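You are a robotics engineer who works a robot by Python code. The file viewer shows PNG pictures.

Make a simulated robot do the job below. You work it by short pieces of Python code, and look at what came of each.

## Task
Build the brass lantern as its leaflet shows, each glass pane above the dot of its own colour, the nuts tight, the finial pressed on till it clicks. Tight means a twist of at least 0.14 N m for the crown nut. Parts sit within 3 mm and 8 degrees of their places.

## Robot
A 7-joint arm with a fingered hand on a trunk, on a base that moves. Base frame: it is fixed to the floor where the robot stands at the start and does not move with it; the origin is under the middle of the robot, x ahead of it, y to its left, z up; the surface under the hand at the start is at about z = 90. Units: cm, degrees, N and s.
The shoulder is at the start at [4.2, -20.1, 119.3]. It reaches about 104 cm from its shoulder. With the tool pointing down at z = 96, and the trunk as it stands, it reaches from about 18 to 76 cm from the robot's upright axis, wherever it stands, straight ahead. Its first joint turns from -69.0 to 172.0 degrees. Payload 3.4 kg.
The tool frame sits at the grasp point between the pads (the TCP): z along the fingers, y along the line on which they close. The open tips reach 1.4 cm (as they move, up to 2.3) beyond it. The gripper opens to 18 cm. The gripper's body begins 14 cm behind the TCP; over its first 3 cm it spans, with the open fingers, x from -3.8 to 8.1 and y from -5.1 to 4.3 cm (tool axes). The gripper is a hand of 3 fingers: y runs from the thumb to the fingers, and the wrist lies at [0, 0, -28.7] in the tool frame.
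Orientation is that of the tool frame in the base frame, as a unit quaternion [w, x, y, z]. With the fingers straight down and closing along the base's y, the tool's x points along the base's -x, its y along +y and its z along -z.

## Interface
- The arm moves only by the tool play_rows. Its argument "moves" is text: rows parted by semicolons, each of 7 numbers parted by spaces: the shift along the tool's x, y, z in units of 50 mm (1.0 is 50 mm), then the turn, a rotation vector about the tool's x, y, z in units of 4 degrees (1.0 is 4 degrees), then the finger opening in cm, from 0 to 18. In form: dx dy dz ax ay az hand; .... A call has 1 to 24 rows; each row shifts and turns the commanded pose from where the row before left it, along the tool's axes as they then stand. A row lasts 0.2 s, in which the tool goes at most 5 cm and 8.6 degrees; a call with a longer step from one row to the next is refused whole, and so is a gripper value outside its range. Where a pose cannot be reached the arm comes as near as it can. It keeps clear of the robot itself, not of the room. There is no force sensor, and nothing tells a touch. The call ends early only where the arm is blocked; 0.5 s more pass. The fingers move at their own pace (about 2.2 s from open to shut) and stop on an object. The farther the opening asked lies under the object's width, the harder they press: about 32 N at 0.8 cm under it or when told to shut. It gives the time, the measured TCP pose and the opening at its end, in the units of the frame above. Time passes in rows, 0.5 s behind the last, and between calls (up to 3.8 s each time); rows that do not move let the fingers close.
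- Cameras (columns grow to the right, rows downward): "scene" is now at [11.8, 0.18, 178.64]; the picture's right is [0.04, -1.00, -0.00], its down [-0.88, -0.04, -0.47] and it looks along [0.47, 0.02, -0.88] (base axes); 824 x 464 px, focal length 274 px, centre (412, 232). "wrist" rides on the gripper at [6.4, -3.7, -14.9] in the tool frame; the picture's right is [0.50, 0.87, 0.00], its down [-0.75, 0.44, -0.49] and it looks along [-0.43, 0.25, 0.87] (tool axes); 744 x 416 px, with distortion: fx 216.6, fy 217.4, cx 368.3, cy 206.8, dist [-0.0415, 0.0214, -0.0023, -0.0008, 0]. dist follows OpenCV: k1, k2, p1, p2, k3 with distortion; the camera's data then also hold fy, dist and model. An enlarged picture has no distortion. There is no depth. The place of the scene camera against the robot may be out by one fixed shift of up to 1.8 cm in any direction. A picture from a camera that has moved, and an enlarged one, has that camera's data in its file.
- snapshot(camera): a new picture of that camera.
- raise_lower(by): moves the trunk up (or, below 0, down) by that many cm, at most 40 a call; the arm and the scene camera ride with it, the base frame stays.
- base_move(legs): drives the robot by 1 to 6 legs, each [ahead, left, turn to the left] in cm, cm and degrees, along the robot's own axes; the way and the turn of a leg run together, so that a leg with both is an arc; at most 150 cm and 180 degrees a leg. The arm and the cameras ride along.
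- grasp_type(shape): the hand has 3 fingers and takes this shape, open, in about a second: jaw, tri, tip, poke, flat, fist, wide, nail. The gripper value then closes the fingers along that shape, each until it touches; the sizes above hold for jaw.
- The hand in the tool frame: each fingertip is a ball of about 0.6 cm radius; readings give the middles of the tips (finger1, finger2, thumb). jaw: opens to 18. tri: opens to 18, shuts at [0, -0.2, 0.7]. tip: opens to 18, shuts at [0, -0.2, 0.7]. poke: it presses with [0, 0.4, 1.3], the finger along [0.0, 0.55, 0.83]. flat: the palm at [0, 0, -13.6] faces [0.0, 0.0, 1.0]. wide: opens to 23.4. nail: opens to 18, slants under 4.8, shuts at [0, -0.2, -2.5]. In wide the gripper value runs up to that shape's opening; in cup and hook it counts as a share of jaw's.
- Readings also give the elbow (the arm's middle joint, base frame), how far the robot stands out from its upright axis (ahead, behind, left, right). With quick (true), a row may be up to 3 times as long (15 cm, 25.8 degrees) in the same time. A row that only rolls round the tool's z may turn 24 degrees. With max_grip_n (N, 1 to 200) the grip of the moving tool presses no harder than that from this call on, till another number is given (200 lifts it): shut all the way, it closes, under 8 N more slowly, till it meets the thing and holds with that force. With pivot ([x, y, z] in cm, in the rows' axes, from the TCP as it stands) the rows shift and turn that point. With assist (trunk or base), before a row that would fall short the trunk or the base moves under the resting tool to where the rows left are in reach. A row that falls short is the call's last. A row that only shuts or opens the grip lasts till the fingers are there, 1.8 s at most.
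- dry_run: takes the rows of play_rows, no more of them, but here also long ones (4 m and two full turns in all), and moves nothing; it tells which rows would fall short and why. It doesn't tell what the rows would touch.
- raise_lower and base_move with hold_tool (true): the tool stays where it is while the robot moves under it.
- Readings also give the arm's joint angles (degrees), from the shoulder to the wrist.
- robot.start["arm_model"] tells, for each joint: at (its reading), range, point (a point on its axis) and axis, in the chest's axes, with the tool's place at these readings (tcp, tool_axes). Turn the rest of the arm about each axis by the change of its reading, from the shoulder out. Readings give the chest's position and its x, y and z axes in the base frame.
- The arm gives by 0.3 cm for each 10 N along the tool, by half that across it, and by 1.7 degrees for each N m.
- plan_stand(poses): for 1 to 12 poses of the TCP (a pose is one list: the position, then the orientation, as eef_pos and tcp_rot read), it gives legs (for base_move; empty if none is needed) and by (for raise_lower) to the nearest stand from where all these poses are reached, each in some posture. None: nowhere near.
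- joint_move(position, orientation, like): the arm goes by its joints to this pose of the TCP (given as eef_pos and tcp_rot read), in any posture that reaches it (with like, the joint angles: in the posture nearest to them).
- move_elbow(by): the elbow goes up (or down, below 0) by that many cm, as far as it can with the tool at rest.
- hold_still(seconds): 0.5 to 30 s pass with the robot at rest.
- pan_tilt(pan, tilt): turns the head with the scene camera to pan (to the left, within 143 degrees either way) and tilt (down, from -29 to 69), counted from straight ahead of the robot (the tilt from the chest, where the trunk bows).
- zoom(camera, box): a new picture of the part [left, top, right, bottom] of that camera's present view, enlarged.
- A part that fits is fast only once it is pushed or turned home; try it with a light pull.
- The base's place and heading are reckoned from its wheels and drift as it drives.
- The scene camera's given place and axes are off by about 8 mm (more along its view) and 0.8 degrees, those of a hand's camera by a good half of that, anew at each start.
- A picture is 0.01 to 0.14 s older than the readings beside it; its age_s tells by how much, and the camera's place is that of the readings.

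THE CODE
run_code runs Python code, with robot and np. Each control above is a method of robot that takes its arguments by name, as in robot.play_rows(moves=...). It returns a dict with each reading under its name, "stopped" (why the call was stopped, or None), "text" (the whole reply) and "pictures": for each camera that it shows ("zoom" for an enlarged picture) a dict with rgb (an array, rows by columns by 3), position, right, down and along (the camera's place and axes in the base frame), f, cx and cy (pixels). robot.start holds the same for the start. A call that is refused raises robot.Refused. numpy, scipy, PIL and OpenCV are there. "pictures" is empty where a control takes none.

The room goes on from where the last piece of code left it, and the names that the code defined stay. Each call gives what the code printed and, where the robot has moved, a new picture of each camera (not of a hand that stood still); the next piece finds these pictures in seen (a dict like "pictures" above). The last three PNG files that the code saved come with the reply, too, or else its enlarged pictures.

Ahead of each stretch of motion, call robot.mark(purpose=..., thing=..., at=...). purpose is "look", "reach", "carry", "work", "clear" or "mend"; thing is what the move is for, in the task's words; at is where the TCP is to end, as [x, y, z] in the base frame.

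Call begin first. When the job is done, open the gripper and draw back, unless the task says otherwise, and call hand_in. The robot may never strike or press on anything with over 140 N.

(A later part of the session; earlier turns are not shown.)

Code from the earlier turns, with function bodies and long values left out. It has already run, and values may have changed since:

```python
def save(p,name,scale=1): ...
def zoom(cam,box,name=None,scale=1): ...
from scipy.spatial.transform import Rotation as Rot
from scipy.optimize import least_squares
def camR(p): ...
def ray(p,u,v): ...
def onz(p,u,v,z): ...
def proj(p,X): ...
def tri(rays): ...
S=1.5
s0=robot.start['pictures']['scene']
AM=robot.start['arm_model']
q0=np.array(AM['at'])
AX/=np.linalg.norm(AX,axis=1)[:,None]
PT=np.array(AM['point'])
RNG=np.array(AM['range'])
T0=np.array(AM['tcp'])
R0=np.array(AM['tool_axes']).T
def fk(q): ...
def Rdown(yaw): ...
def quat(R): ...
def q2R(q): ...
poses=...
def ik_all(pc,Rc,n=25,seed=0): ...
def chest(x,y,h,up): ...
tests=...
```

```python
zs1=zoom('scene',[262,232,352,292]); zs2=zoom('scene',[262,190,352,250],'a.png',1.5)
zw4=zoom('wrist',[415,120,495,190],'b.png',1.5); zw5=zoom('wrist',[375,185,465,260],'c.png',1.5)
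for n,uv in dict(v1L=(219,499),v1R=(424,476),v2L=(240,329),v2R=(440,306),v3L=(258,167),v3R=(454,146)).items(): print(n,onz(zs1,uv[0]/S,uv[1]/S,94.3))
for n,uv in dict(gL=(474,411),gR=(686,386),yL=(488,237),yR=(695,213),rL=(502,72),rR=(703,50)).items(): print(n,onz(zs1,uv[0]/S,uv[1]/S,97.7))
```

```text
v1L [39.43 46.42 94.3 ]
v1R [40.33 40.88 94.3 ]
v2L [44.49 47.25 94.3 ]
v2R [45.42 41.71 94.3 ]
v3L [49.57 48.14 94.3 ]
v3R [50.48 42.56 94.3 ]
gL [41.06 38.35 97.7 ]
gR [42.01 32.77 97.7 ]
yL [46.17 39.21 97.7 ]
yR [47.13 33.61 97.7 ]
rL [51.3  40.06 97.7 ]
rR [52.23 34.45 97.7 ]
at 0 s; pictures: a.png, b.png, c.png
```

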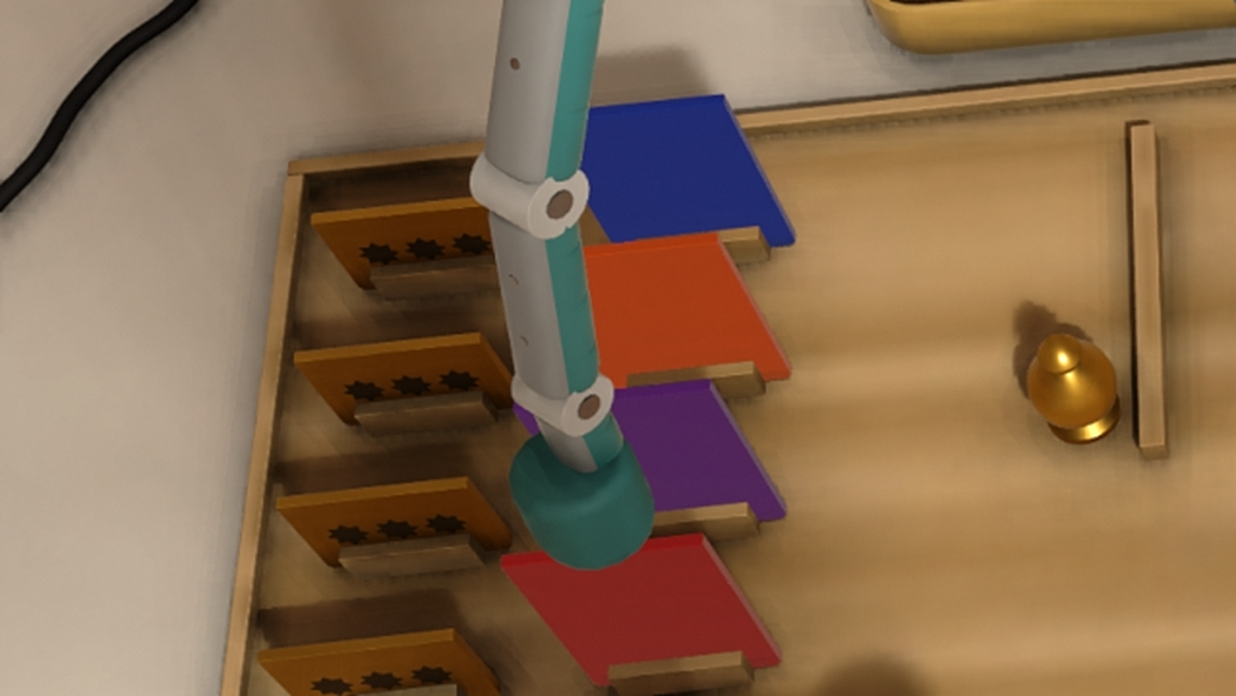

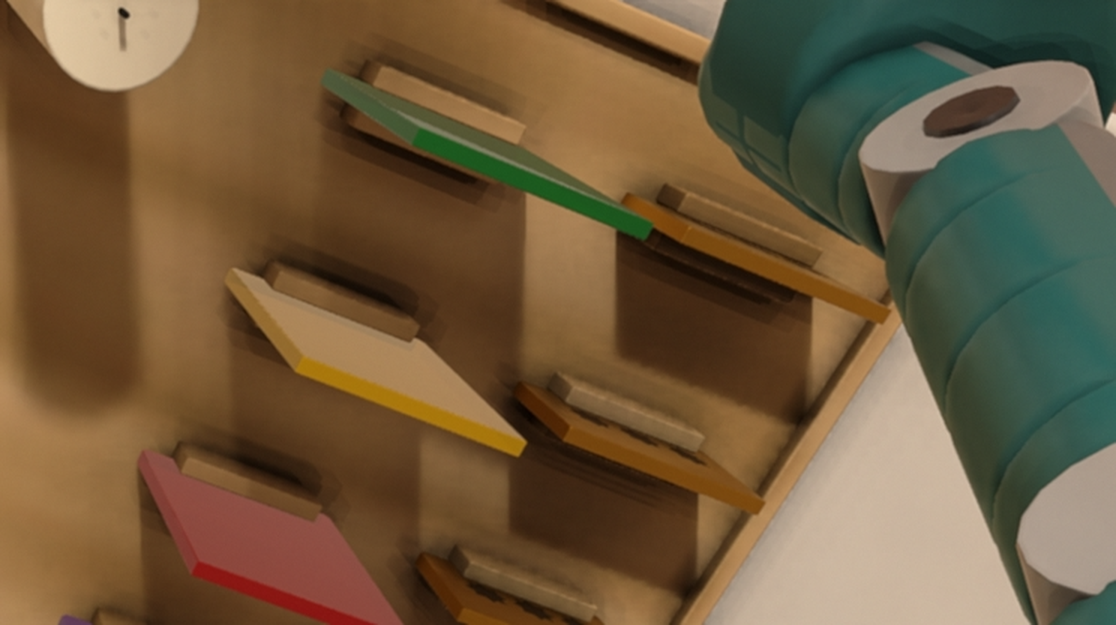

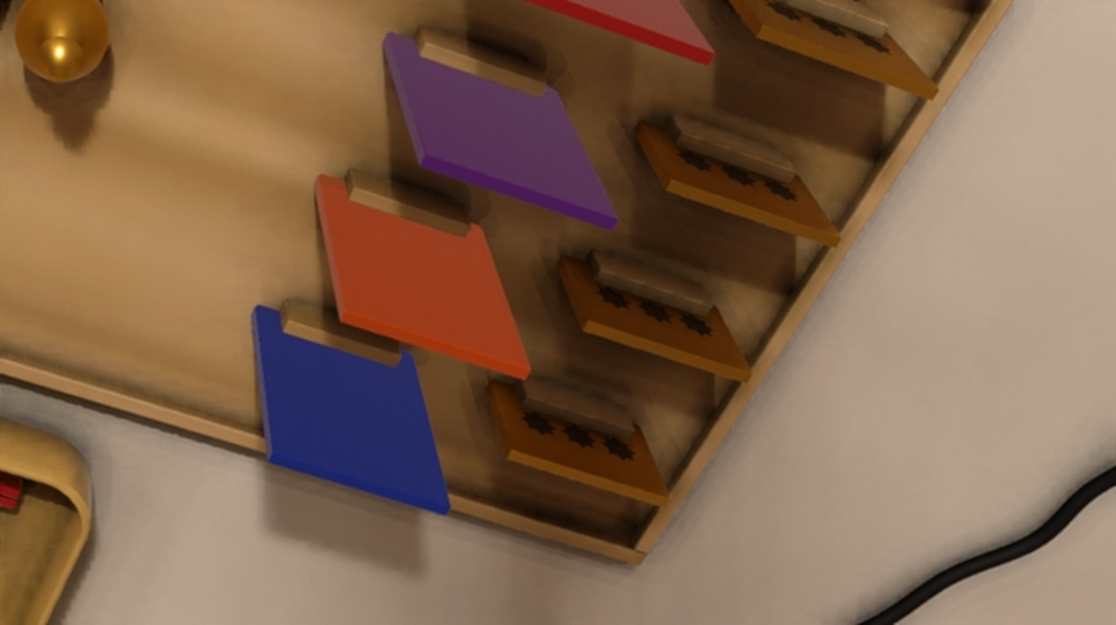

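```python
robot.mark(purpose='reach',thing='candle',at=[42.6,25.4,99])
r=robot.raise_lower(by=15,hold_tool=True); print(r['text'])
r=robot.base_move(legs=[[5.7,16.1,27]],hold_tool=True); print(r['text'])
r=robot.pan_tilt(pan=-40,tilt=58); print(r['text'])
last=r
```

```text
time: 2.7
eef_pos: [48.1, 20.88, 124.33]
tcp_rot: [0.0, 0.0, 1.0, 0.0]
finger_gap: 17.98
shape: jaw
fingertips: [[8.3, 4.83, 0.72], [-8.23, 4.72, 0.7], [0.07, -9.61, 0.68]]
joint angles: [104.5, -4.8, -76.7, 83.7, 103.1, -103.3, 1.6]
elbow: [38.98, -13.88, 144.35]
trunk travel left (down, up): [-45.0, 9.2]
robot x, y, heading: [-0.03, 0.01, 0.2]
stands out: [57.3, 25.6, 26.5, 26.6]
chest position: [0.53, -0.16, 134.09]
chest axes: [[1.0, 0.0, -0.008], [0.0, 1.0, 0.0009], [0.008, -0.0009, 1.0]]
head pan, tilt: [2.3, 61.6]
time: 7.1
eef_pos: [48.06, 19.93, 124.23]
tcp_rot: [-0.001, 0.008, 1.0, 0.001]
finger_gap: 17.98
shape: jaw
fingertips: [[8.3, 4.83, 0.72], [-8.23, 4.72, 0.7], [0.07, -9.61, 0.68]]
joint angles: [103.0, 51.5, -71.2, 126.7, 114.2, -107.6, 17.1]
elbow: [47.82, -14.66, 141.23]
trunk travel left (down, up): [-44.9, 9.3]
robot x, y, heading: [1.93, 16.83, 25.6]
stands out: [53.4, 28.1, 25.8, 56.5]
chest position: [2.38, 16.55, 134.31]
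chest axes: [[0.8995, 0.4369, -0.007], [-0.4368, 0.8995, 0.0041], [0.0081, -0.0006, 1.0]]
head pan, tilt: [2.3, 61.6]
time: 8.6
eef_pos: [48.09, 19.95, 124.23]
tcp_rot: [-0.001, 0.008, 1.0, 0.0]
finger_gap: 17.98
shape: jaw
fingertips: [[8.3, 4.83, 0.72], [-8.23, 4.72, 0.7], [0.07, -9.61, 0.68]]
joint angles: [103.0, 51.4, -71.2, 126.6, 114.2, -107.6, 17.2]
elbow: [47.62, -14.45, 140.94]
trunk travel left (down, up): [-44.9, 9.3]
robot x, y, heading: [1.93, 16.82, 25.6]
stands out: [53.4, 28.1, 25.8, 56.5]
chest position: [2.42, 16.52, 134.31]
chest axes: [[0.8996, 0.4367, -0.0072], [-0.4367, 0.8996, 0.0043], [0.0084, -0.0007, 1.0]]
head pan, tilt: [-40.0, 58.0]
at 9 s; pictures: scene, wrist
```

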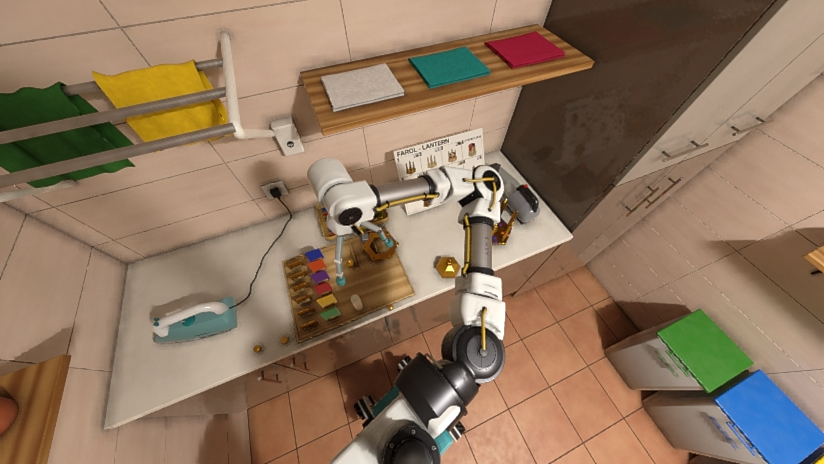

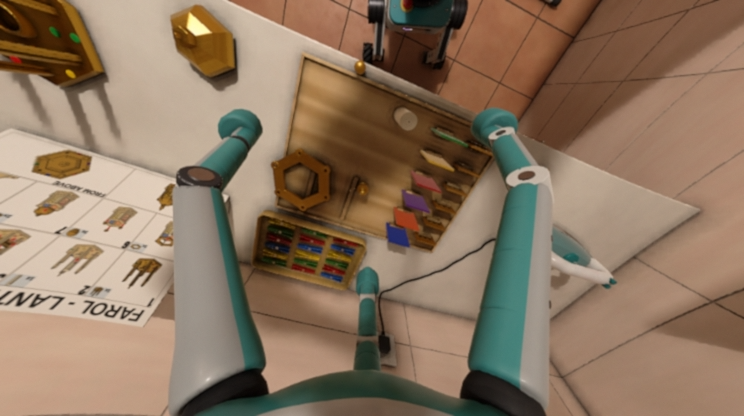

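```python
s1=seen['scene']; w1=seen['wrist']
print({a:b for a,b in s1.items() if a!='rgb'}); print({a:b for a,b in w1.items() if a!='rgb'})
print('shelf FL',tri([ray(s0,317,42),ray(s1,322,131)]))
print('shelf FR',tri([ray(s0,724,12),ray(s1,594,62)]))
print('towel y low R',tri([ray(s0,226,36),ray(s1,214,132)]))
print('bracket',tri([ray(s0,297,45),ray(s1,283,127)]))
zc_w=zoom('wrist',[375,95,445,145],'a.png',1.5)
zc_s=zoom('scene',[275,235,425,345],'b.png',1.5)
zoom('scene',[0,20,340,200],'c.png',1.2)
```

```text
{'position': array([  8.35,  13.13, 194.07]), 'right': array([-0.24, -0.97, -0.  ]), 'down': array([-0.82,  0.21, -0.53]), 'along': array([ 0.51, -0.13, -0.85]), 'f': 273.5, 'cx': 412.0, 'cy': 232.0, 'age_s': 0.095}
{'position': array([ 41.72,  16.42, 139.02]), 'right': array([-0.48,  0.87,  0.  ]), 'down': array([0.76, 0.42, 0.49]), 'along': array([ 0.43,  0.24, -0.87]), 'f': 216.6, 'cx': 368.3, 'cy': 206.8, 'fy': 217.4, 'dist': array([-0.04,  0.02, -0.  , -0.  ,  0.  ]), 'model': 'radial', 'age_s': 0.094}
shelf FL (array([ 69.46,  21.12, 149.03]), [0.2, 0.2])
shelf FR (array([ 76.35, -57.72, 152.38]), [0.42, 0.42])
towel y low R (array([ 96.02,  57.17, 135.97]), [0.25, 0.25])
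bracket (array([ 92.31,  35.49, 136.2 ]), [0.05, 0.05])
at 9 s; pictures: a.png, b.png, c.png
```

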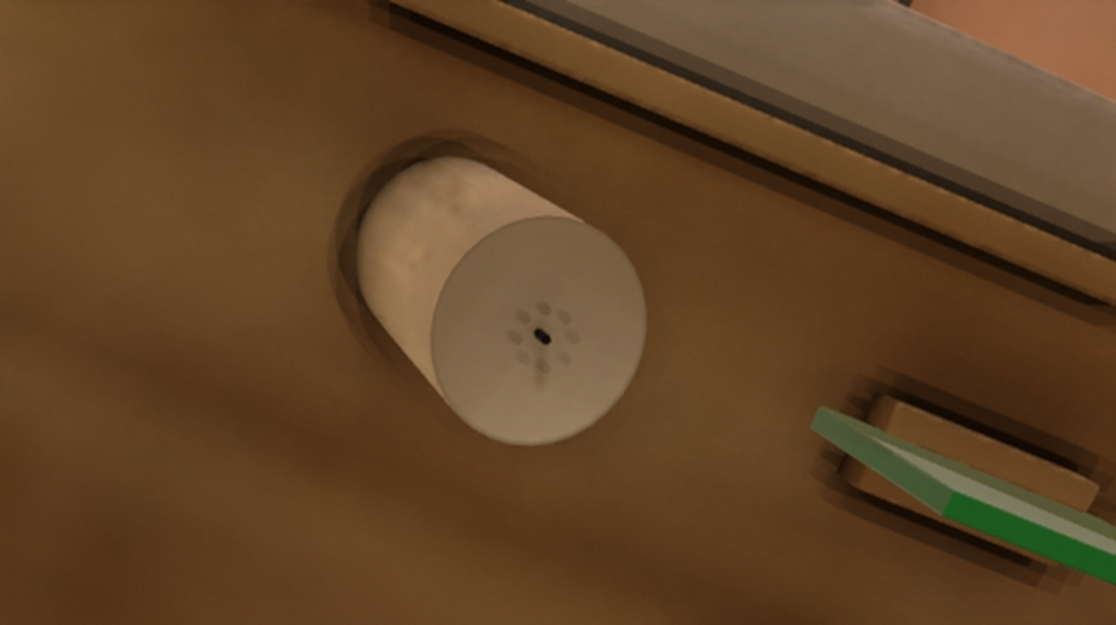

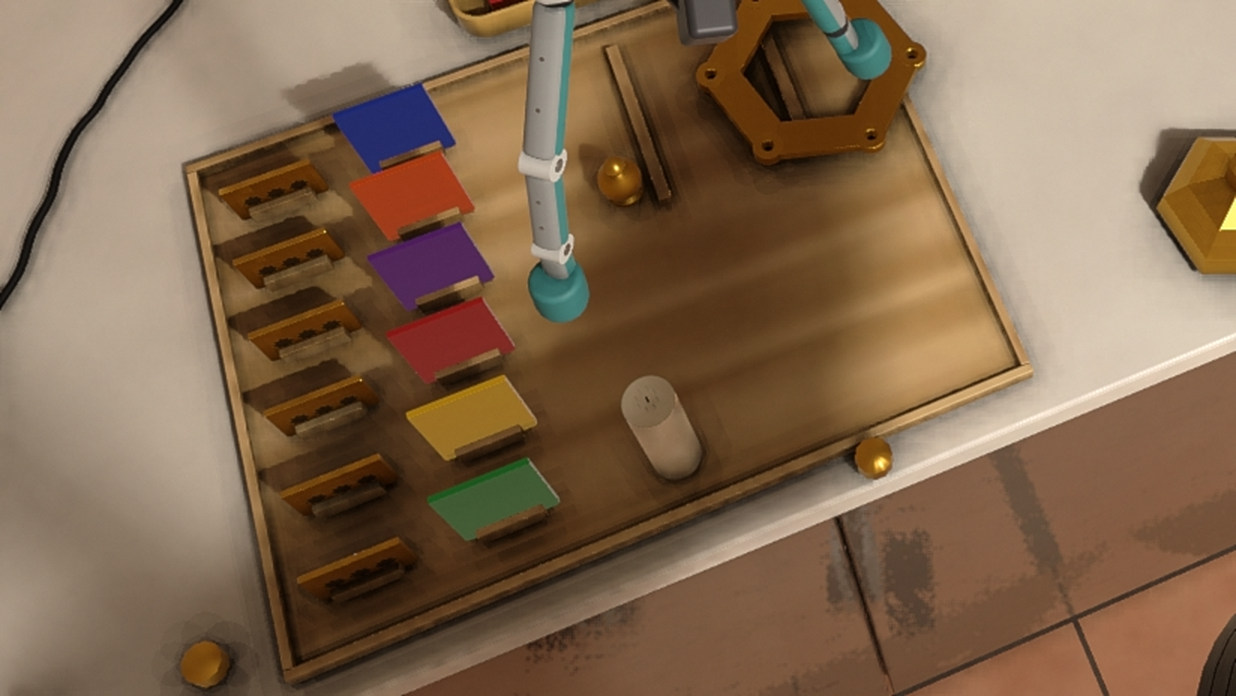

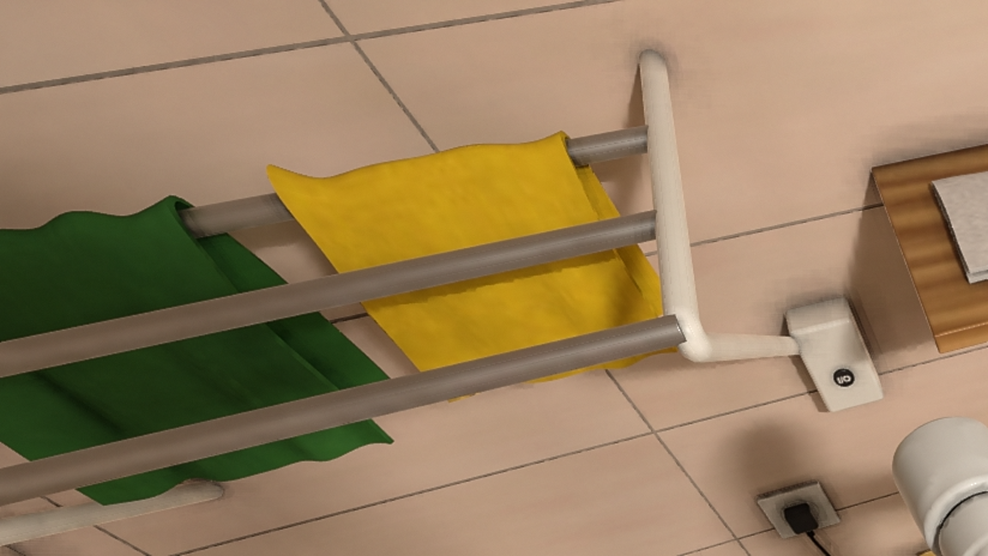

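```python
np.set_printoptions(precision=3,suppress=True,linewidth=160)
a=onz(s1,127,265,90);b=onz(s1,501,151,90); print('back edge',a,b, 'front',onz(s1,105,428,90),onz(s1,572,238,90))
dd=(a-b)/np.linalg.norm(a-b); nw=np.array([dd[1],-dd[0],0])
def onplane(p,u,v,P,n):
    o,d=ray(p,u,v); return o+d*((P-o)@n)/(d@n)
bl=onplane(s1,301,72,a,nw); br=onplane(s1,541,24,a,nw); print('shelf back',bl,br)
print('front top',onz(s1,322,128,bl[2]),onz(s1,594,61,bl[2]))
rk=onplane(s1,225,39,a,nw); print('rack wall',rk,'front',onz(s1,239,133,rk[2]))
print('candle',tri([ray(zc_w,539/S,331/S),ray(zc_s,648/S,401/S)]))
print(onz(zc_w,539/S,331/S,99.7),onz(zc_w,432/S,335/S,99.7),onz(zc_w,646/S,320/S,99.7),onz(zc_w,530/S,445/S,99.7),onz(zc_w,548/S,216/S,99.7))
print('base',onz(zc_w,450/S,255/S,90.5))
zoom('scene',[295,145,415,245],'a.png',1.5)
```

```text
back edge [ 84.162 116.772  90.   ] [109.223 -62.283  90.   ] front [ 24.721 107.493  90.   ] [ 50.378 -69.99   90.   ]
shelf back [ 97.025  24.875 149.961] [108.902 -59.984 149.571]
front top [ 69.624  20.78  149.961] [ 81.041 -62.913 149.961]
rack wall [ 94.926  39.872 161.124] front [ 56.436  33.653 161.124]
candle (array([43.214, 25.329, 99.445]), [0.07, 0.07])
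[43.186 25.206 99.7  ] [43.948 23.938 99.7  ] [42.351 26.42  99.7  ] [44.503 25.951 99.7  ] [41.91  24.483 99.7  ]
base [43.258 25.267 90.5  ]
at 9 s; pictures: a.png
```

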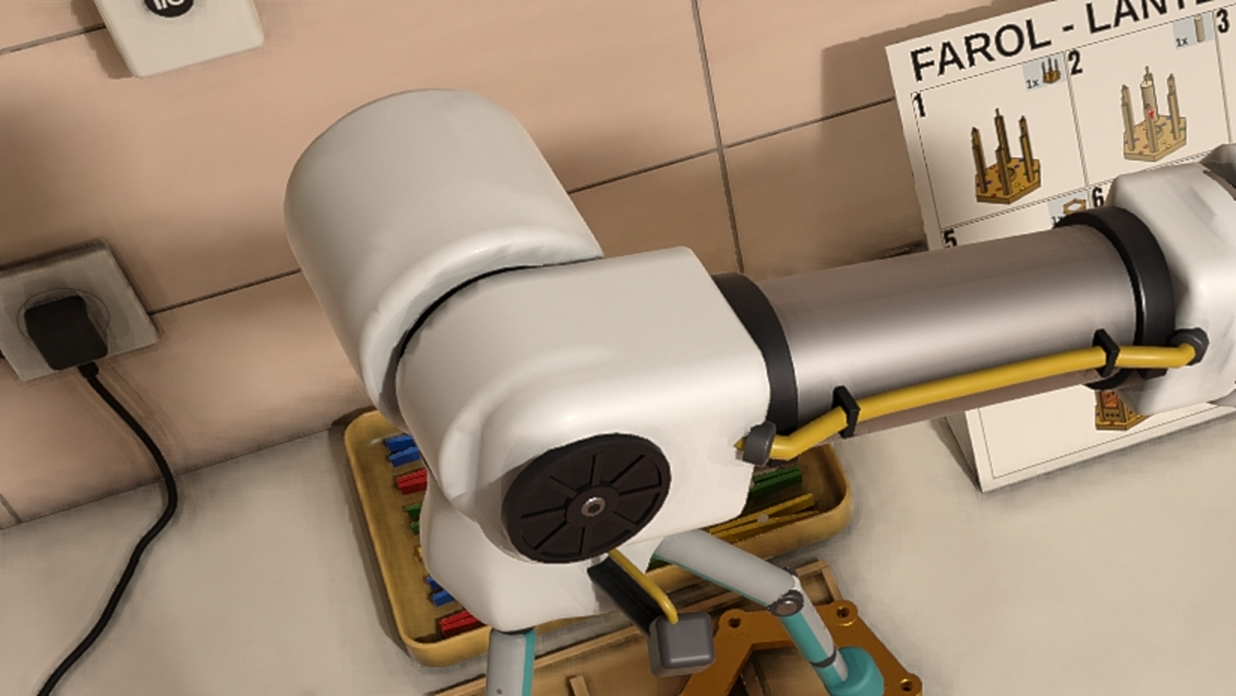

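```python
class St: pass
C=St(); C.p=np.array(last['eef_pos'],float); C.R=q2R(last['tcp_rot']); C.g=18.0; C.yaw=90.0
LOG=[]
def yaw_of(R): return float(np.degrees(np.arctan2(R[1,1],R[0,1])))
def rows_for(poses,p=None,R=None):
    p=C.p.copy() if p is None else p; R=C.R.copy() if R is None else R; rows=[]
    for P,Q,g in poses:
        d=R.T@(P-p)/5; w=np.degrees(Rot.from_matrix(R.T@Q).as_rotvec())/4
        rows.append(' '.join('%.5f'%x for x in list(d)+list(w))+' %.2f'%g); p=P;R=Q
    return rows
def brief(r):
    R=q2R(r['tcp_rot']); e=np.degrees(Rot.from_matrix(R@C.R.T).as_rotvec())
    print('t',r['time'],'pos',r['eef_pos'],'err',(np.array(r['eef_pos'])-C.p).round(2),'rot err',e.round(2),'yaw',round(yaw_of(R),2),'gap',r['finger_gap'],'stop',r['stopped'])
    print('  q',r['joint angles'],'elbow',r['elbow'],'tips',r['fingertips'])
def play(poses,**kw):
    global last
    for i in range(0,len(poses),24):
        ch=poses[i:i+24]; r=robot.play_rows(moves='; '.join(rows_for(ch)),**kw); last=r
        C.p=np.array(ch[-1][0],float); C.R=ch[-1][1]; C.g=ch[-1][2]
        if r['stopped']: print(r['text']); break
    brief(r); return r
def plan(wps,v=4.6,w=8.0,rnd=4.0,acc=1.6,vend=None,tilt=None):
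    """wps: list of (pos,yaw,grip); rounded corners, eased ends."""
    P=[np.r_[C.p,C.yaw,C.g]]
    for p,y,g in wps: P.append(np.r_[p,P[-1][3] if y is None else y,P[-1][4] if g is None else g])
    P=np.array(P,float); L=np.maximum(np.linalg.norm(np.diff(P[:,:3],axis=0),axis=1),np.abs(np.diff(P[:,3]))*v/w)+1e-6
    pts=[P[0]]
    for i in range(1,len(P)-1):
        rr=rnd[i-1] if hasattr(rnd,'__len__') else rnd
        a=P[i]+(P[i-1]-P[i])*min(rr/L[i-1],0.5); b=P[i]+(P[i+1]-P[i])*min(rr/L[i],0.5)
        for t in np.linspace(0,1,12): pts.append((1-t)**2*a+2*t*(1-t)*P[i]+t*t*b)
    pts.append(P[-1]); pts=np.array(pts)
    ds=np.maximum(np.linalg.norm(np.diff(pts[:,:3],axis=0),axis=1),np.abs(np.diff(pts[:,3]))*v/w)+1e-7; s=np.r_[0,np.cumsum(ds)]
    n=1
    while True:
        k=np.arange(n); st=np.minimum(np.minimum((k+1)*acc,(n-k)*(vend or acc)),v)
        if st.sum()>=s[-1]: break
        n+=1
    u=np.cumsum(st)/st.sum()*s[-1]
    Q=np.stack([np.interp(u,s,pts[:,j]) for j in range(5)],1)
    E0=C.R@Rdown(C.yaw).T; E1=np.eye(3) if tilt is None else tilt
    e0=Rot.from_matrix(E0).as_rotvec(); e1=Rot.from_matrix(E1).as_rotvec()
    return [(q[:3],Rot.from_rotvec(e0+(e1-e0)*uu/s[-1]).as_matrix()@Rdown(q[3]),float(np.clip(q[4],0,18))) for q,uu in zip(Q,u)],float(P[-1][3])
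def go(wps,extra=0,kw={},**k):
    poses,y=plan(wps,**k); poses+= [poses[-1]]*extra; r=play(poses,**kw); C.yaw=y; return r
def dry(wps,**k):
    poses,y=plan(wps,**k); print(len(poses),'rows'); print(robot.dry_run(moves='; '.join(rows_for(poses[:24])))['text'])
def grip(g,n=None):
    return play([(C.p,C.R,g)],**({} if n is None else {'max_grip_n':n}))
C.yaw=yaw_of(C.R); print(C.yaw)
robot.mark(purpose='reach',thing='candle',at=[43.2,25.25,98.4])
dry([([43.2,25.25,98.4],70,6)])
r=go([([43.2,25.25,105],70,6)],v=3.0)
print(r['pictures'].keys())
```

```text
89.08328800061336
8 rows
every row is in reach
fingertips at the last pose, as now bent (base frame): [[37.0, 32.8, 97.8], [52.6, 27.1, 97.9], [39.9, 16.4, 97.8]]
t 11.5 pos [43.41, 25.2, 104.98] err [ 0.21 -0.05 -0.02] rot err [-0.04 -0.23 -0.04] yaw 69.96 gap 5.96 stop None
  q [89.3, 46.1, -89.7, 136.7, 88.8, -90.5, 46.7] elbow [49.63, -10.45, 134.2] tips [[3.14, 1.75, 0.72], [-3.17, 1.76, 0.66], [0.0, -3.65, 0.72]]
dict_keys([])
at 12 s; pictures: scene, wrist
```

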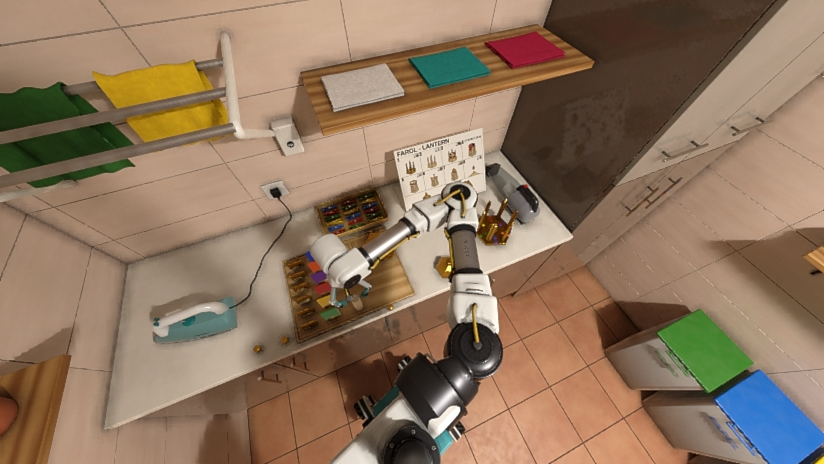

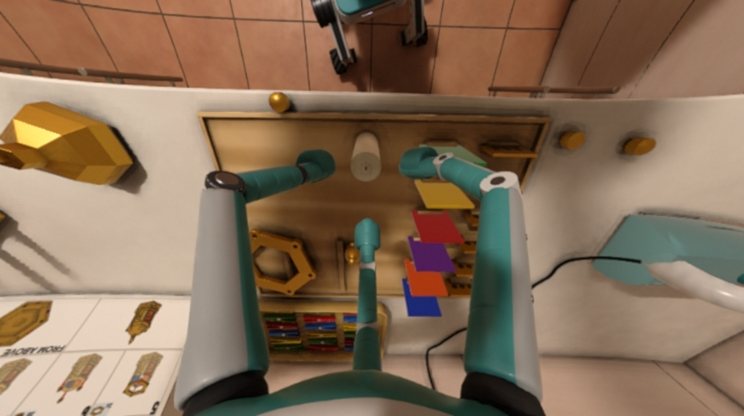

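```python
PIC={}
def snap(key,cam,box=None,name=None,scale=1.5):
    z=zoom(cam,box,name,scale) if box is not None else robot.snapshot(camera=cam)['pictures'][cam]
    z=dict(z); z['cam']=cam; z['tcp']=np.array(last['eef_pos']); z['Rt']=q2R(last['tcp_rot']); z['cmd']=(C.p.copy(),C.R.copy()); z['read']={k:v for k,v in last.items() if k!='pictures'}
    PIC[key]=z
    if box is None and name: save(z,name,scale)
    return z
snap('L1','scene',[455,190,535,255],'a.png')
snap('c1w','wrist',[290,120,450,260],'b.png')
snap('c1s','scene',[305,255,405,330],'c.png')
snap('c1full','wrist')
for k in ['L1','c1w','c1s']: print({a:b for a,b in PIC[k].items() if a in('position','right','down','along','f','cx','cy')})
```

```text
{'position': array([  8.33,  13.19, 194.1 ]), 'right': array([-0.244, -0.97 , -0.001]), 'down': array([-0.825,  0.209, -0.525]), 'along': array([ 0.51 , -0.127, -0.851]), 'f': 1952.2, 'cx': -180.5, 'cy': 299.8}
{'position': array([ 35.98,  24.15, 119.86]), 'right': array([-0.171,  0.985,  0.   ]), 'down': array([0.856, 0.149, 0.495]), 'along': array([ 0.488,  0.085, -0.869]), 'f': 641.6, 'cx': 366.5, 'cy': 258.1}
{'position': array([  8.33,  13.19, 194.1 ]), 'right': array([-0.244, -0.97 , -0.001]), 'down': array([-0.825,  0.209, -0.525]), 'along': array([ 0.51 , -0.127, -0.851]), 'f': 1691.9, 'cx': 764.6, 'cy': -142.3}
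at 12 s; pictures: a.png, b.png, c.png
```

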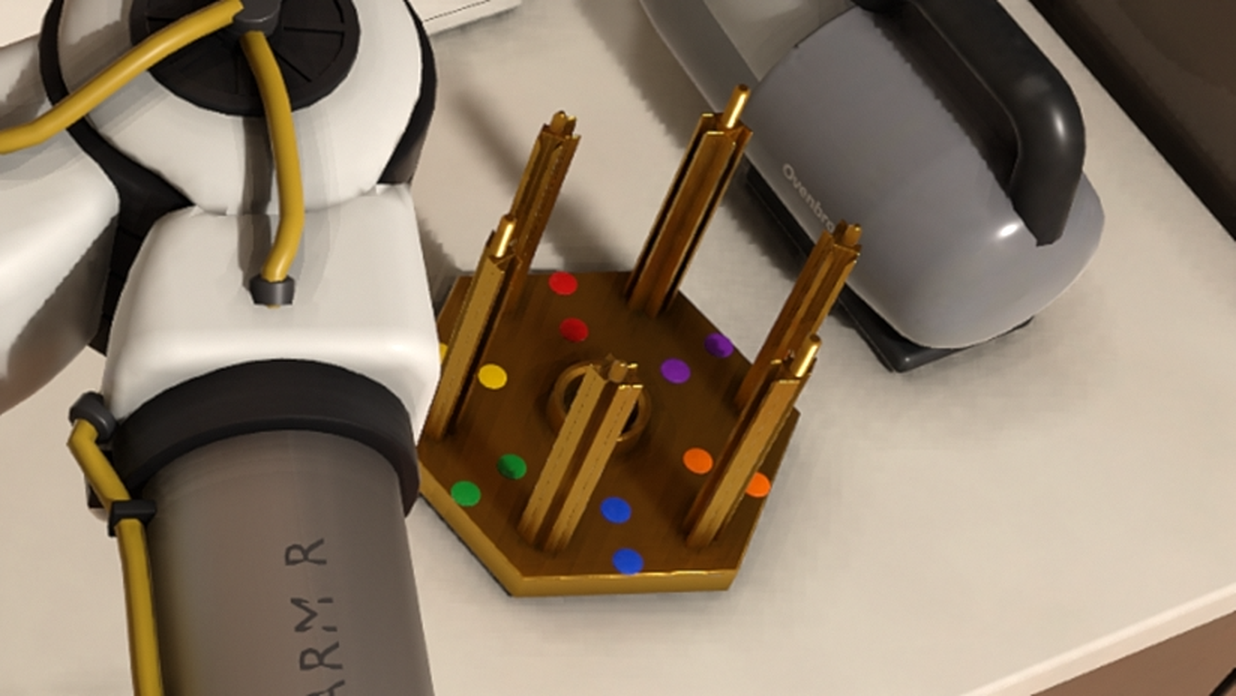

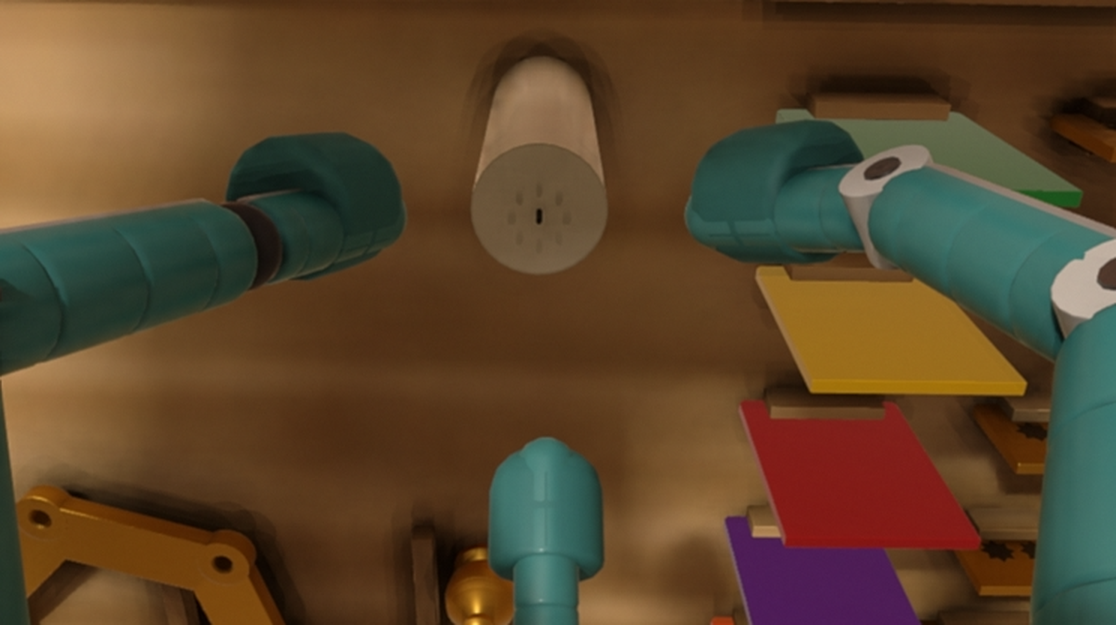

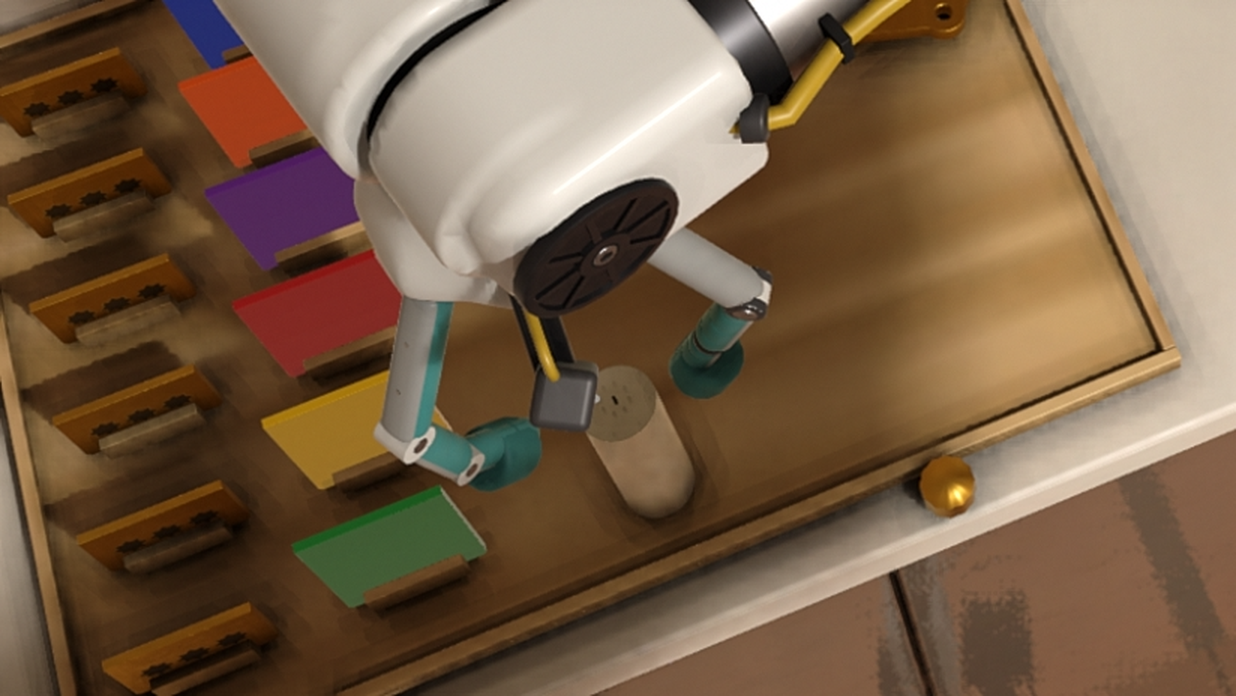

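```python
def R_(k,u,v,s=1.5): return ray(PIC[k],u/s,v/s)
def totool(k,X): return PIC[k]['Rt'].T@(X-PIC[k]['tcp'])
X,e=tri([R_('c1w',884,167),R_('c1s',473,468)]); print('distal hub',totool('c1w',X),e)
X,e=tri([R_('c1full',498,181,1),R_('c1s',419,447)]); print('knuckle hub',totool('c1w',X),e)
print('candle top',tri([R_('c1w',539,208),ray(zc_w,539/S,331/S)]),tri([R_('c1w',539,208),R_('c1s',615,403)]))
for z in (99.2,99.5): print(onz(PIC['c1w'],539/S,208/S,z),np.linalg.norm(onz(PIC['c1w'],471/S,208/S,z)-onz(PIC['c1w'],607/S,208/S,z)))
print('bottom',onz(PIC['c1w'],541/S,56/S,90.5))
print('tips proj',proj(PIC['c1w'],[PIC['c1w']['tcp']+PIC['c1w']['Rt']@np.array(t) for t in last['fingertips']])*1.5)
dots=dict(ro=(563,283),ri=(573,329),po=(718,345),pi=(675,371),oi=(697,460),oo=(757,485),bi=(616,510),bo=(628,561),gi=(512,466),go=(465,493),yi=(492,376))
D={k:onz(PIC['L1'],u/S,v/S,91.6) for k,(u,v) in dots.items()}
for k in D: print(k,D[k])
cen=np.mean([D[k] for k in ['ri','pi','oi','bi','gi','yi']],0); print(cen,[ (k,round(np.linalg.norm(D[k]-cen),2),round(np.degrees(np.arctan2(*(D[k]-cen)[1::-1])),1)) for k in D])
for k,uv in dict(stud_rp=(742,88),stud_ob=(814,339),stud_gy=(508,218),pin_ry=(561,114),pin_po=(853,228),pin_bg=(620,360)).items():
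    print(k,[onz(PIC['L1'],uv[0]/S,uv[1]/S,z)-cen for z in ((105,106) if 'stud' in k else (104,105))])
```

```text
distal hub [ 5.38   2.594 -1.871] [0.19, 0.19]
knuckle hub [ 6.103  3.261 -6.345] [0.18, 0.18]
candle top (array([43.157, 25.236, 99.168]), [0.1, 0.1]) (array([ 41.647,  24.923, 103.568]), [0.06, 0.06])
[43.091 25.15  99.2  ] 3.0385142620512346
[42.988 25.135 99.5  ] 2.9943925641511693
bottom [41.496 24.858 90.5  ]
tips proj [[716.76  220.961]
 [534.664 487.026]
 [349.408 222.807]]
ro [ 69.124 -38.632  91.6  ]
ri [ 66.815 -38.12   91.6  ]
po [ 64.563 -43.71   91.6  ]
pi [ 63.794 -41.424  91.6  ]
oi [ 59.523 -40.514  91.6  ]
oo [ 57.813 -42.393  91.6  ]
bi [ 58.122 -36.345  91.6  ]
bo [ 55.79  -35.864  91.6  ]
gi [ 61.113 -33.05   91.6  ]
go [ 60.378 -30.703  91.6  ]
yi [ 65.436 -33.916  91.6  ]
[ 62.467 -37.228  91.6  ] [('ro', np.float64(6.8), np.float64(-11.9)), ('ri', np.float64(4.44), np.float64(-11.6)), ('po', np.float64(6.81), np.float64(-72.1)), ('pi', np.float64(4.4), np.float64(-72.5)), ('oi', np.float64(4.41), np.float64(-131.9)), ('oo', np.float64(6.95), np.float64(-132.0)), ('bi', np.float64(4.43), np.float64(168.5)), ('bo', np.float64(6.81), np.float64(168.5)), ('gi', np.float64(4.39), np.float64(107.9)), ('go', np.float64(6.85), np.float64(107.8)), ('yi', np.float64(4.45), np.float64(48.1))]
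stud_rp [array([ 5.585, -4.918, 13.4  ]), array([ 4.914, -4.297, 14.4  ])]
stud_ob [array([-5.872, -2.556, 13.4  ]), array([-6.414, -1.962, 14.4  ])]
stud_gy [array([ 1.992,  6.215, 13.4  ]), array([ 1.362,  6.711, 14.4  ])]
pin_ry [array([ 6.792,  1.823, 12.4  ]), array([ 6.116,  2.362, 13.4  ])]
pin_po [array([-1.024, -6.776, 12.4  ]), array([-1.614, -6.141, 13.4  ])]
pin_bg [array([-4.437,  4.176, 12.4  ]), array([-4.988,  4.69 , 13.4  ])]
at 12 s; pictures: none, as the robot has not moved
```

```python
r=go([([43.0,25.25,98.6],70,4.6)],v=2.0,acc=1.0)
r=grip(0,12)
snap('c2w','wrist',[290,130,450,270],'a.png')
snap('c2s','scene',[305,265,405,335],'b.png')
```

```text
t 13.0 pos [43.0, 25.28, 98.83] err [0.   0.03 0.23] rot err [-0.04 -0.23 -0.04] yaw 69.96 gap 4.66 stop None
  q [82.6, 45.6, -94.5, 135.8, 78.7, -87.2, 46.6] elbow [49.79, -10.27, 130.06] tips [[2.5, 1.52, 0.67], [-2.41, 1.52, 0.72], [0.04, -2.89, 0.82]]
t 14.5 pos [43.01, 25.27, 98.82] err [0.01 0.02 0.22] rot err [-0.04 -0.23 -0.04] yaw 69.96 gap 2.55 stop None
  q [82.6, 45.7, -94.5, 135.8, 78.7, -87.2, 46.6] elbow [49.79, -10.27, 130.06] tips [[1.59, 1.09, 0.68], [-1.52, 0.94, 0.66], [-0.01, -1.89, 0.73]]
at 14 s; pictures: scene, wrist, a.png, b.png
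```

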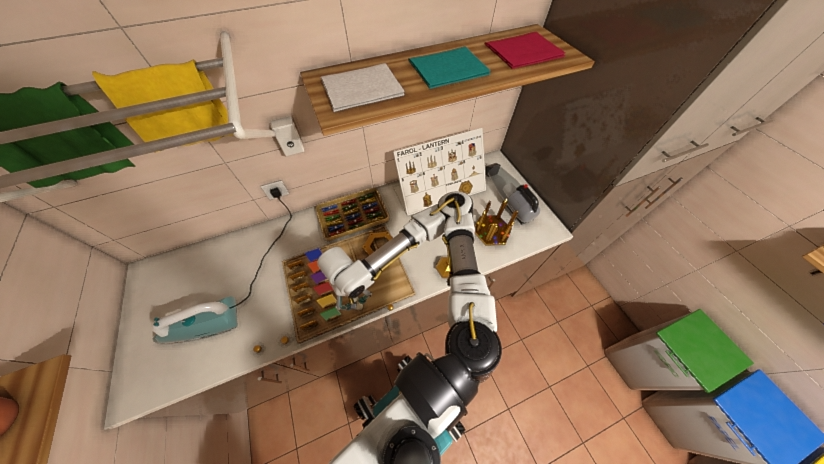

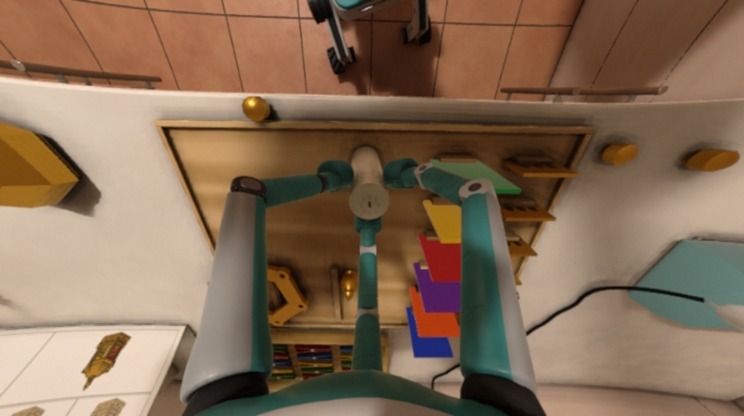

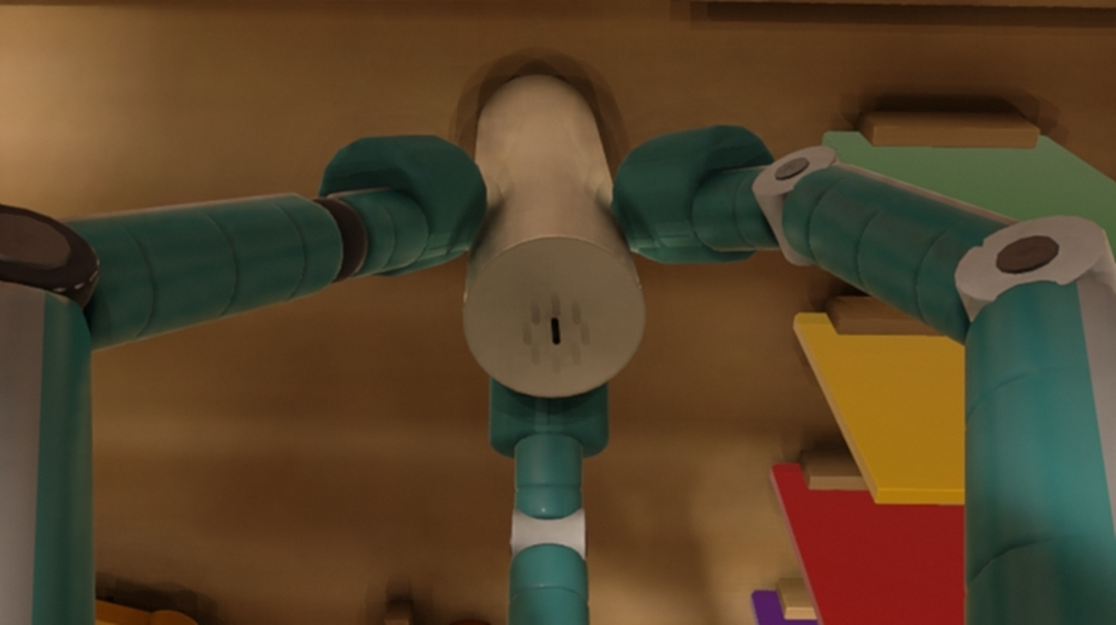

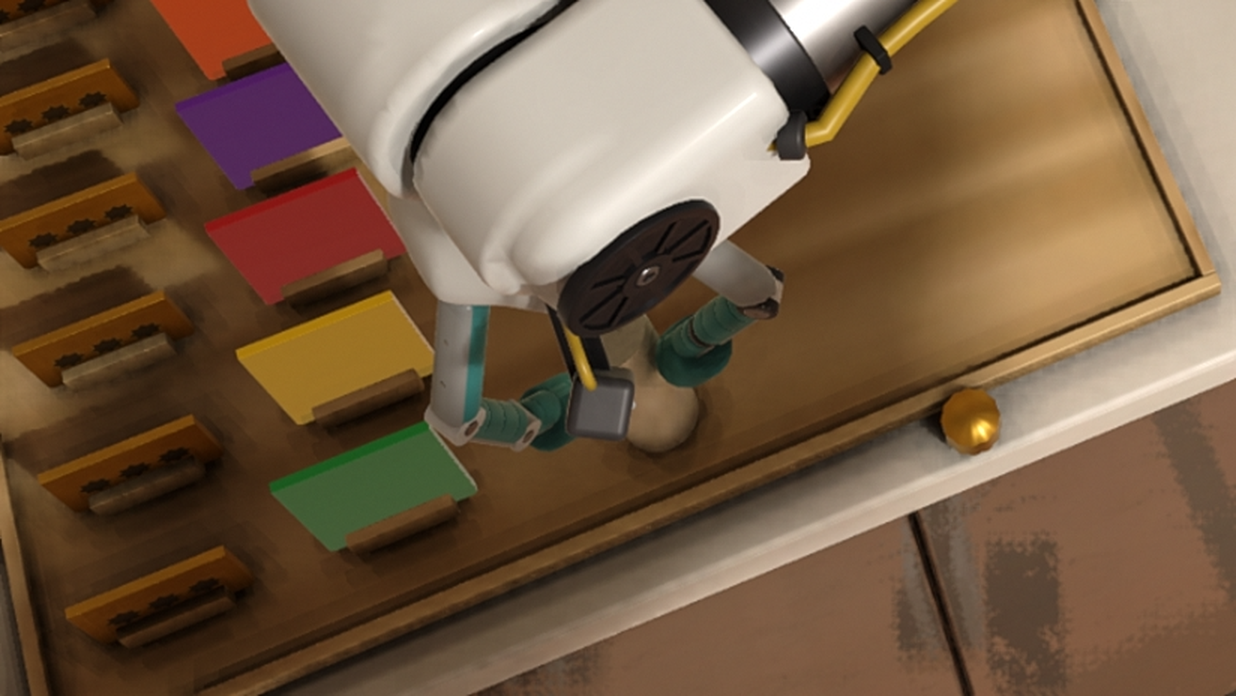

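```python
robot.mark(purpose='carry',thing='candle',at=[62.5,-37.2,100.3])
wps=[([43.3,25.0,110],68,None),([54,-2,117],35,None),([62.5,-37.2,116.5],-12,None)]
dry(wps,rnd=[6,15])
r=go(wps,rnd=[6,15])
snap('L2full','wrist')
snap('L2w','wrist',[280,90,460,250],'a.png')
snap('L2s','scene',[455,170,545,255],'b.png')
```

```text
19 rows
every row is in reach
fingertips at the last pose, as now bent (base frame): [[63.7, -35.8, 115.9], [62.9, -38.8, 115.9], [60.5, -36.7, 115.9]]
t 19.0 pos [62.48, -36.95, 116.52] err [-0.02  0.25  0.02] rot err [ 0.04 -0.41  0.14] yaw -11.86 gap 2.51 stop None
  q [91.5, 99.2, -73.1, 89.7, 89.3, -107.6, 28.1] elbow [26.38, -36.12, 135.26] tips [[1.66, 1.0, 0.76], [-1.4, 0.93, 0.64], [-0.01, -1.89, 0.73]]
at 19 s; pictures: scene, wrist, a.png, b.png
```

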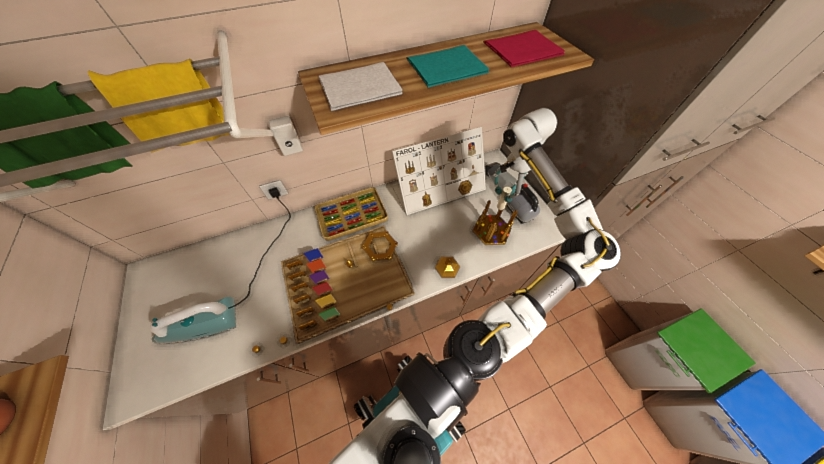

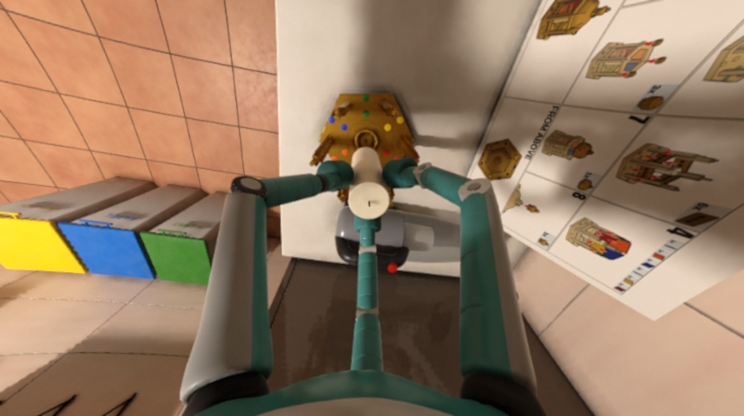

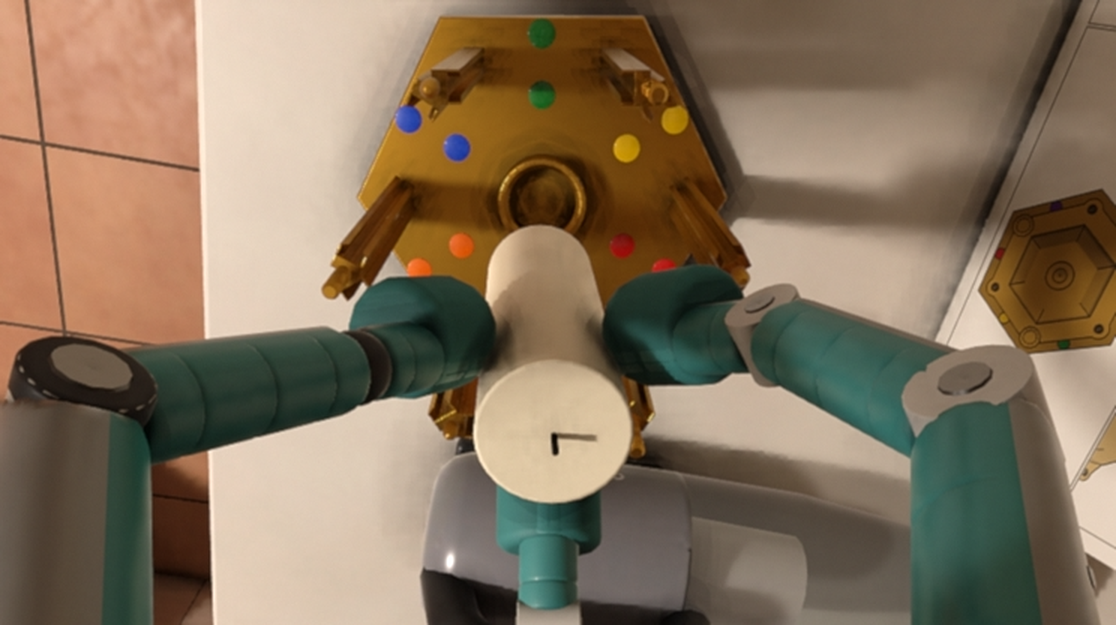

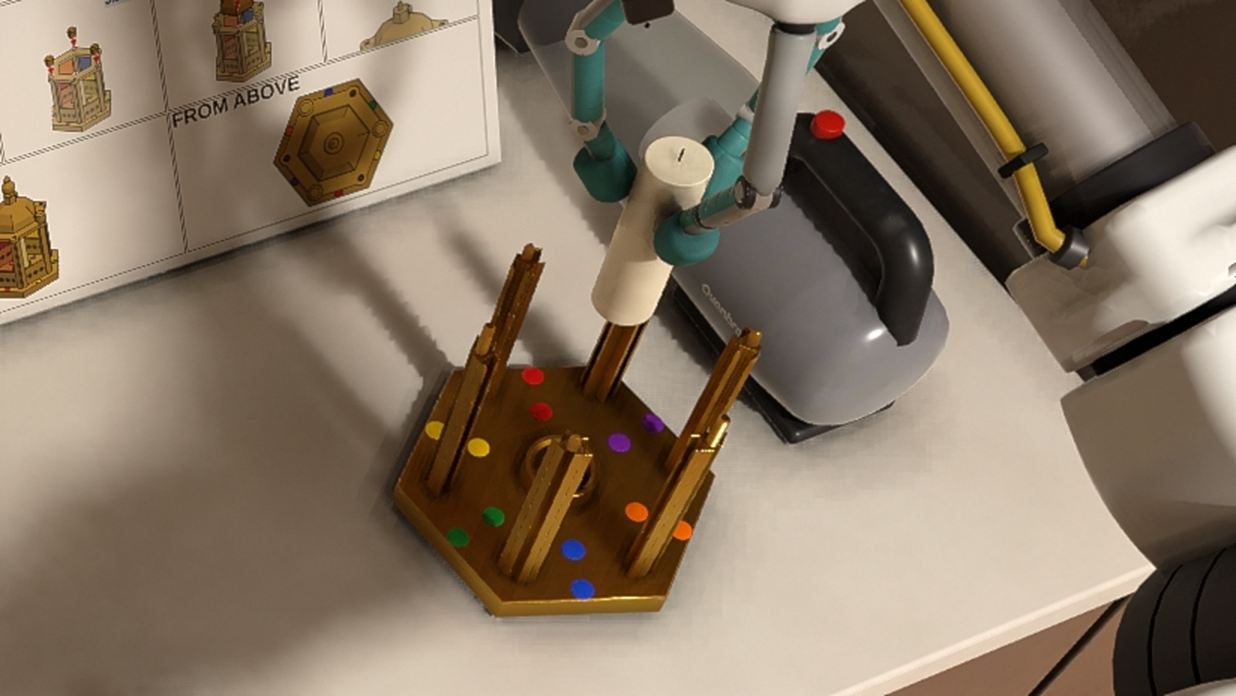

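```python
snap('L2w2','wrist',[325,88,409,148],'a.png')
snap('L2s2','scene',[468,195,528,250],'b.png')
snap('lf','scene',[398,178,485,215],'c.png')
snap('T_v','scene',[278,245,348,340]); snap('T_v1','scene',[280,290,350,340]); snap('T_v2','scene',[275,245,345,295]); snap('T_ring','scene',[338,222,408,275]); snap('T_dome','scene',[420,245,480,285]); snap('T_n12','scene',[245,325,305,362]); snap('T_n3','scene',[360,290,420,325])
X,e=tri([R_('L2w',553,431),R_('L2s',679,160)]); print('top',totool('L2w',X),e)
P=PIC['L2s']; print(proj(P,[P['tcp']+P['Rt']@np.array(t) for t in last['fingertips']])*1.5, proj(P,[P['tcp']+P['Rt']@np.array([0,0,z]) for z in (-2,-1,0,7,8,9)])*1.5)
P=PIC['L2w']; print(proj(P,[P['tcp']+P['Rt']@np.array([0,0,z]) for z in (-2,-1,0,7,8,9)])*1.5)
```

```text
top [ 0.758 -0.436 -2.013] [0.34, 0.34]
[[641.391 174.237]
 [710.197 171.49 ]
 [692.94  223.324]] [[701.843 149.933]
 [694.923 164.822]
 [688.121 179.455]
 [643.599 275.242]
 [637.648 288.045]
 [631.792 300.644]]
[[562.396 458.287]
 [561.748 431.789]
 [561.168 408.095]
 [558.361 293.466]
 [558.079 281.96 ]
 [557.818 271.279]]
at 19 s; pictures: a.png, b.png, c.png
```

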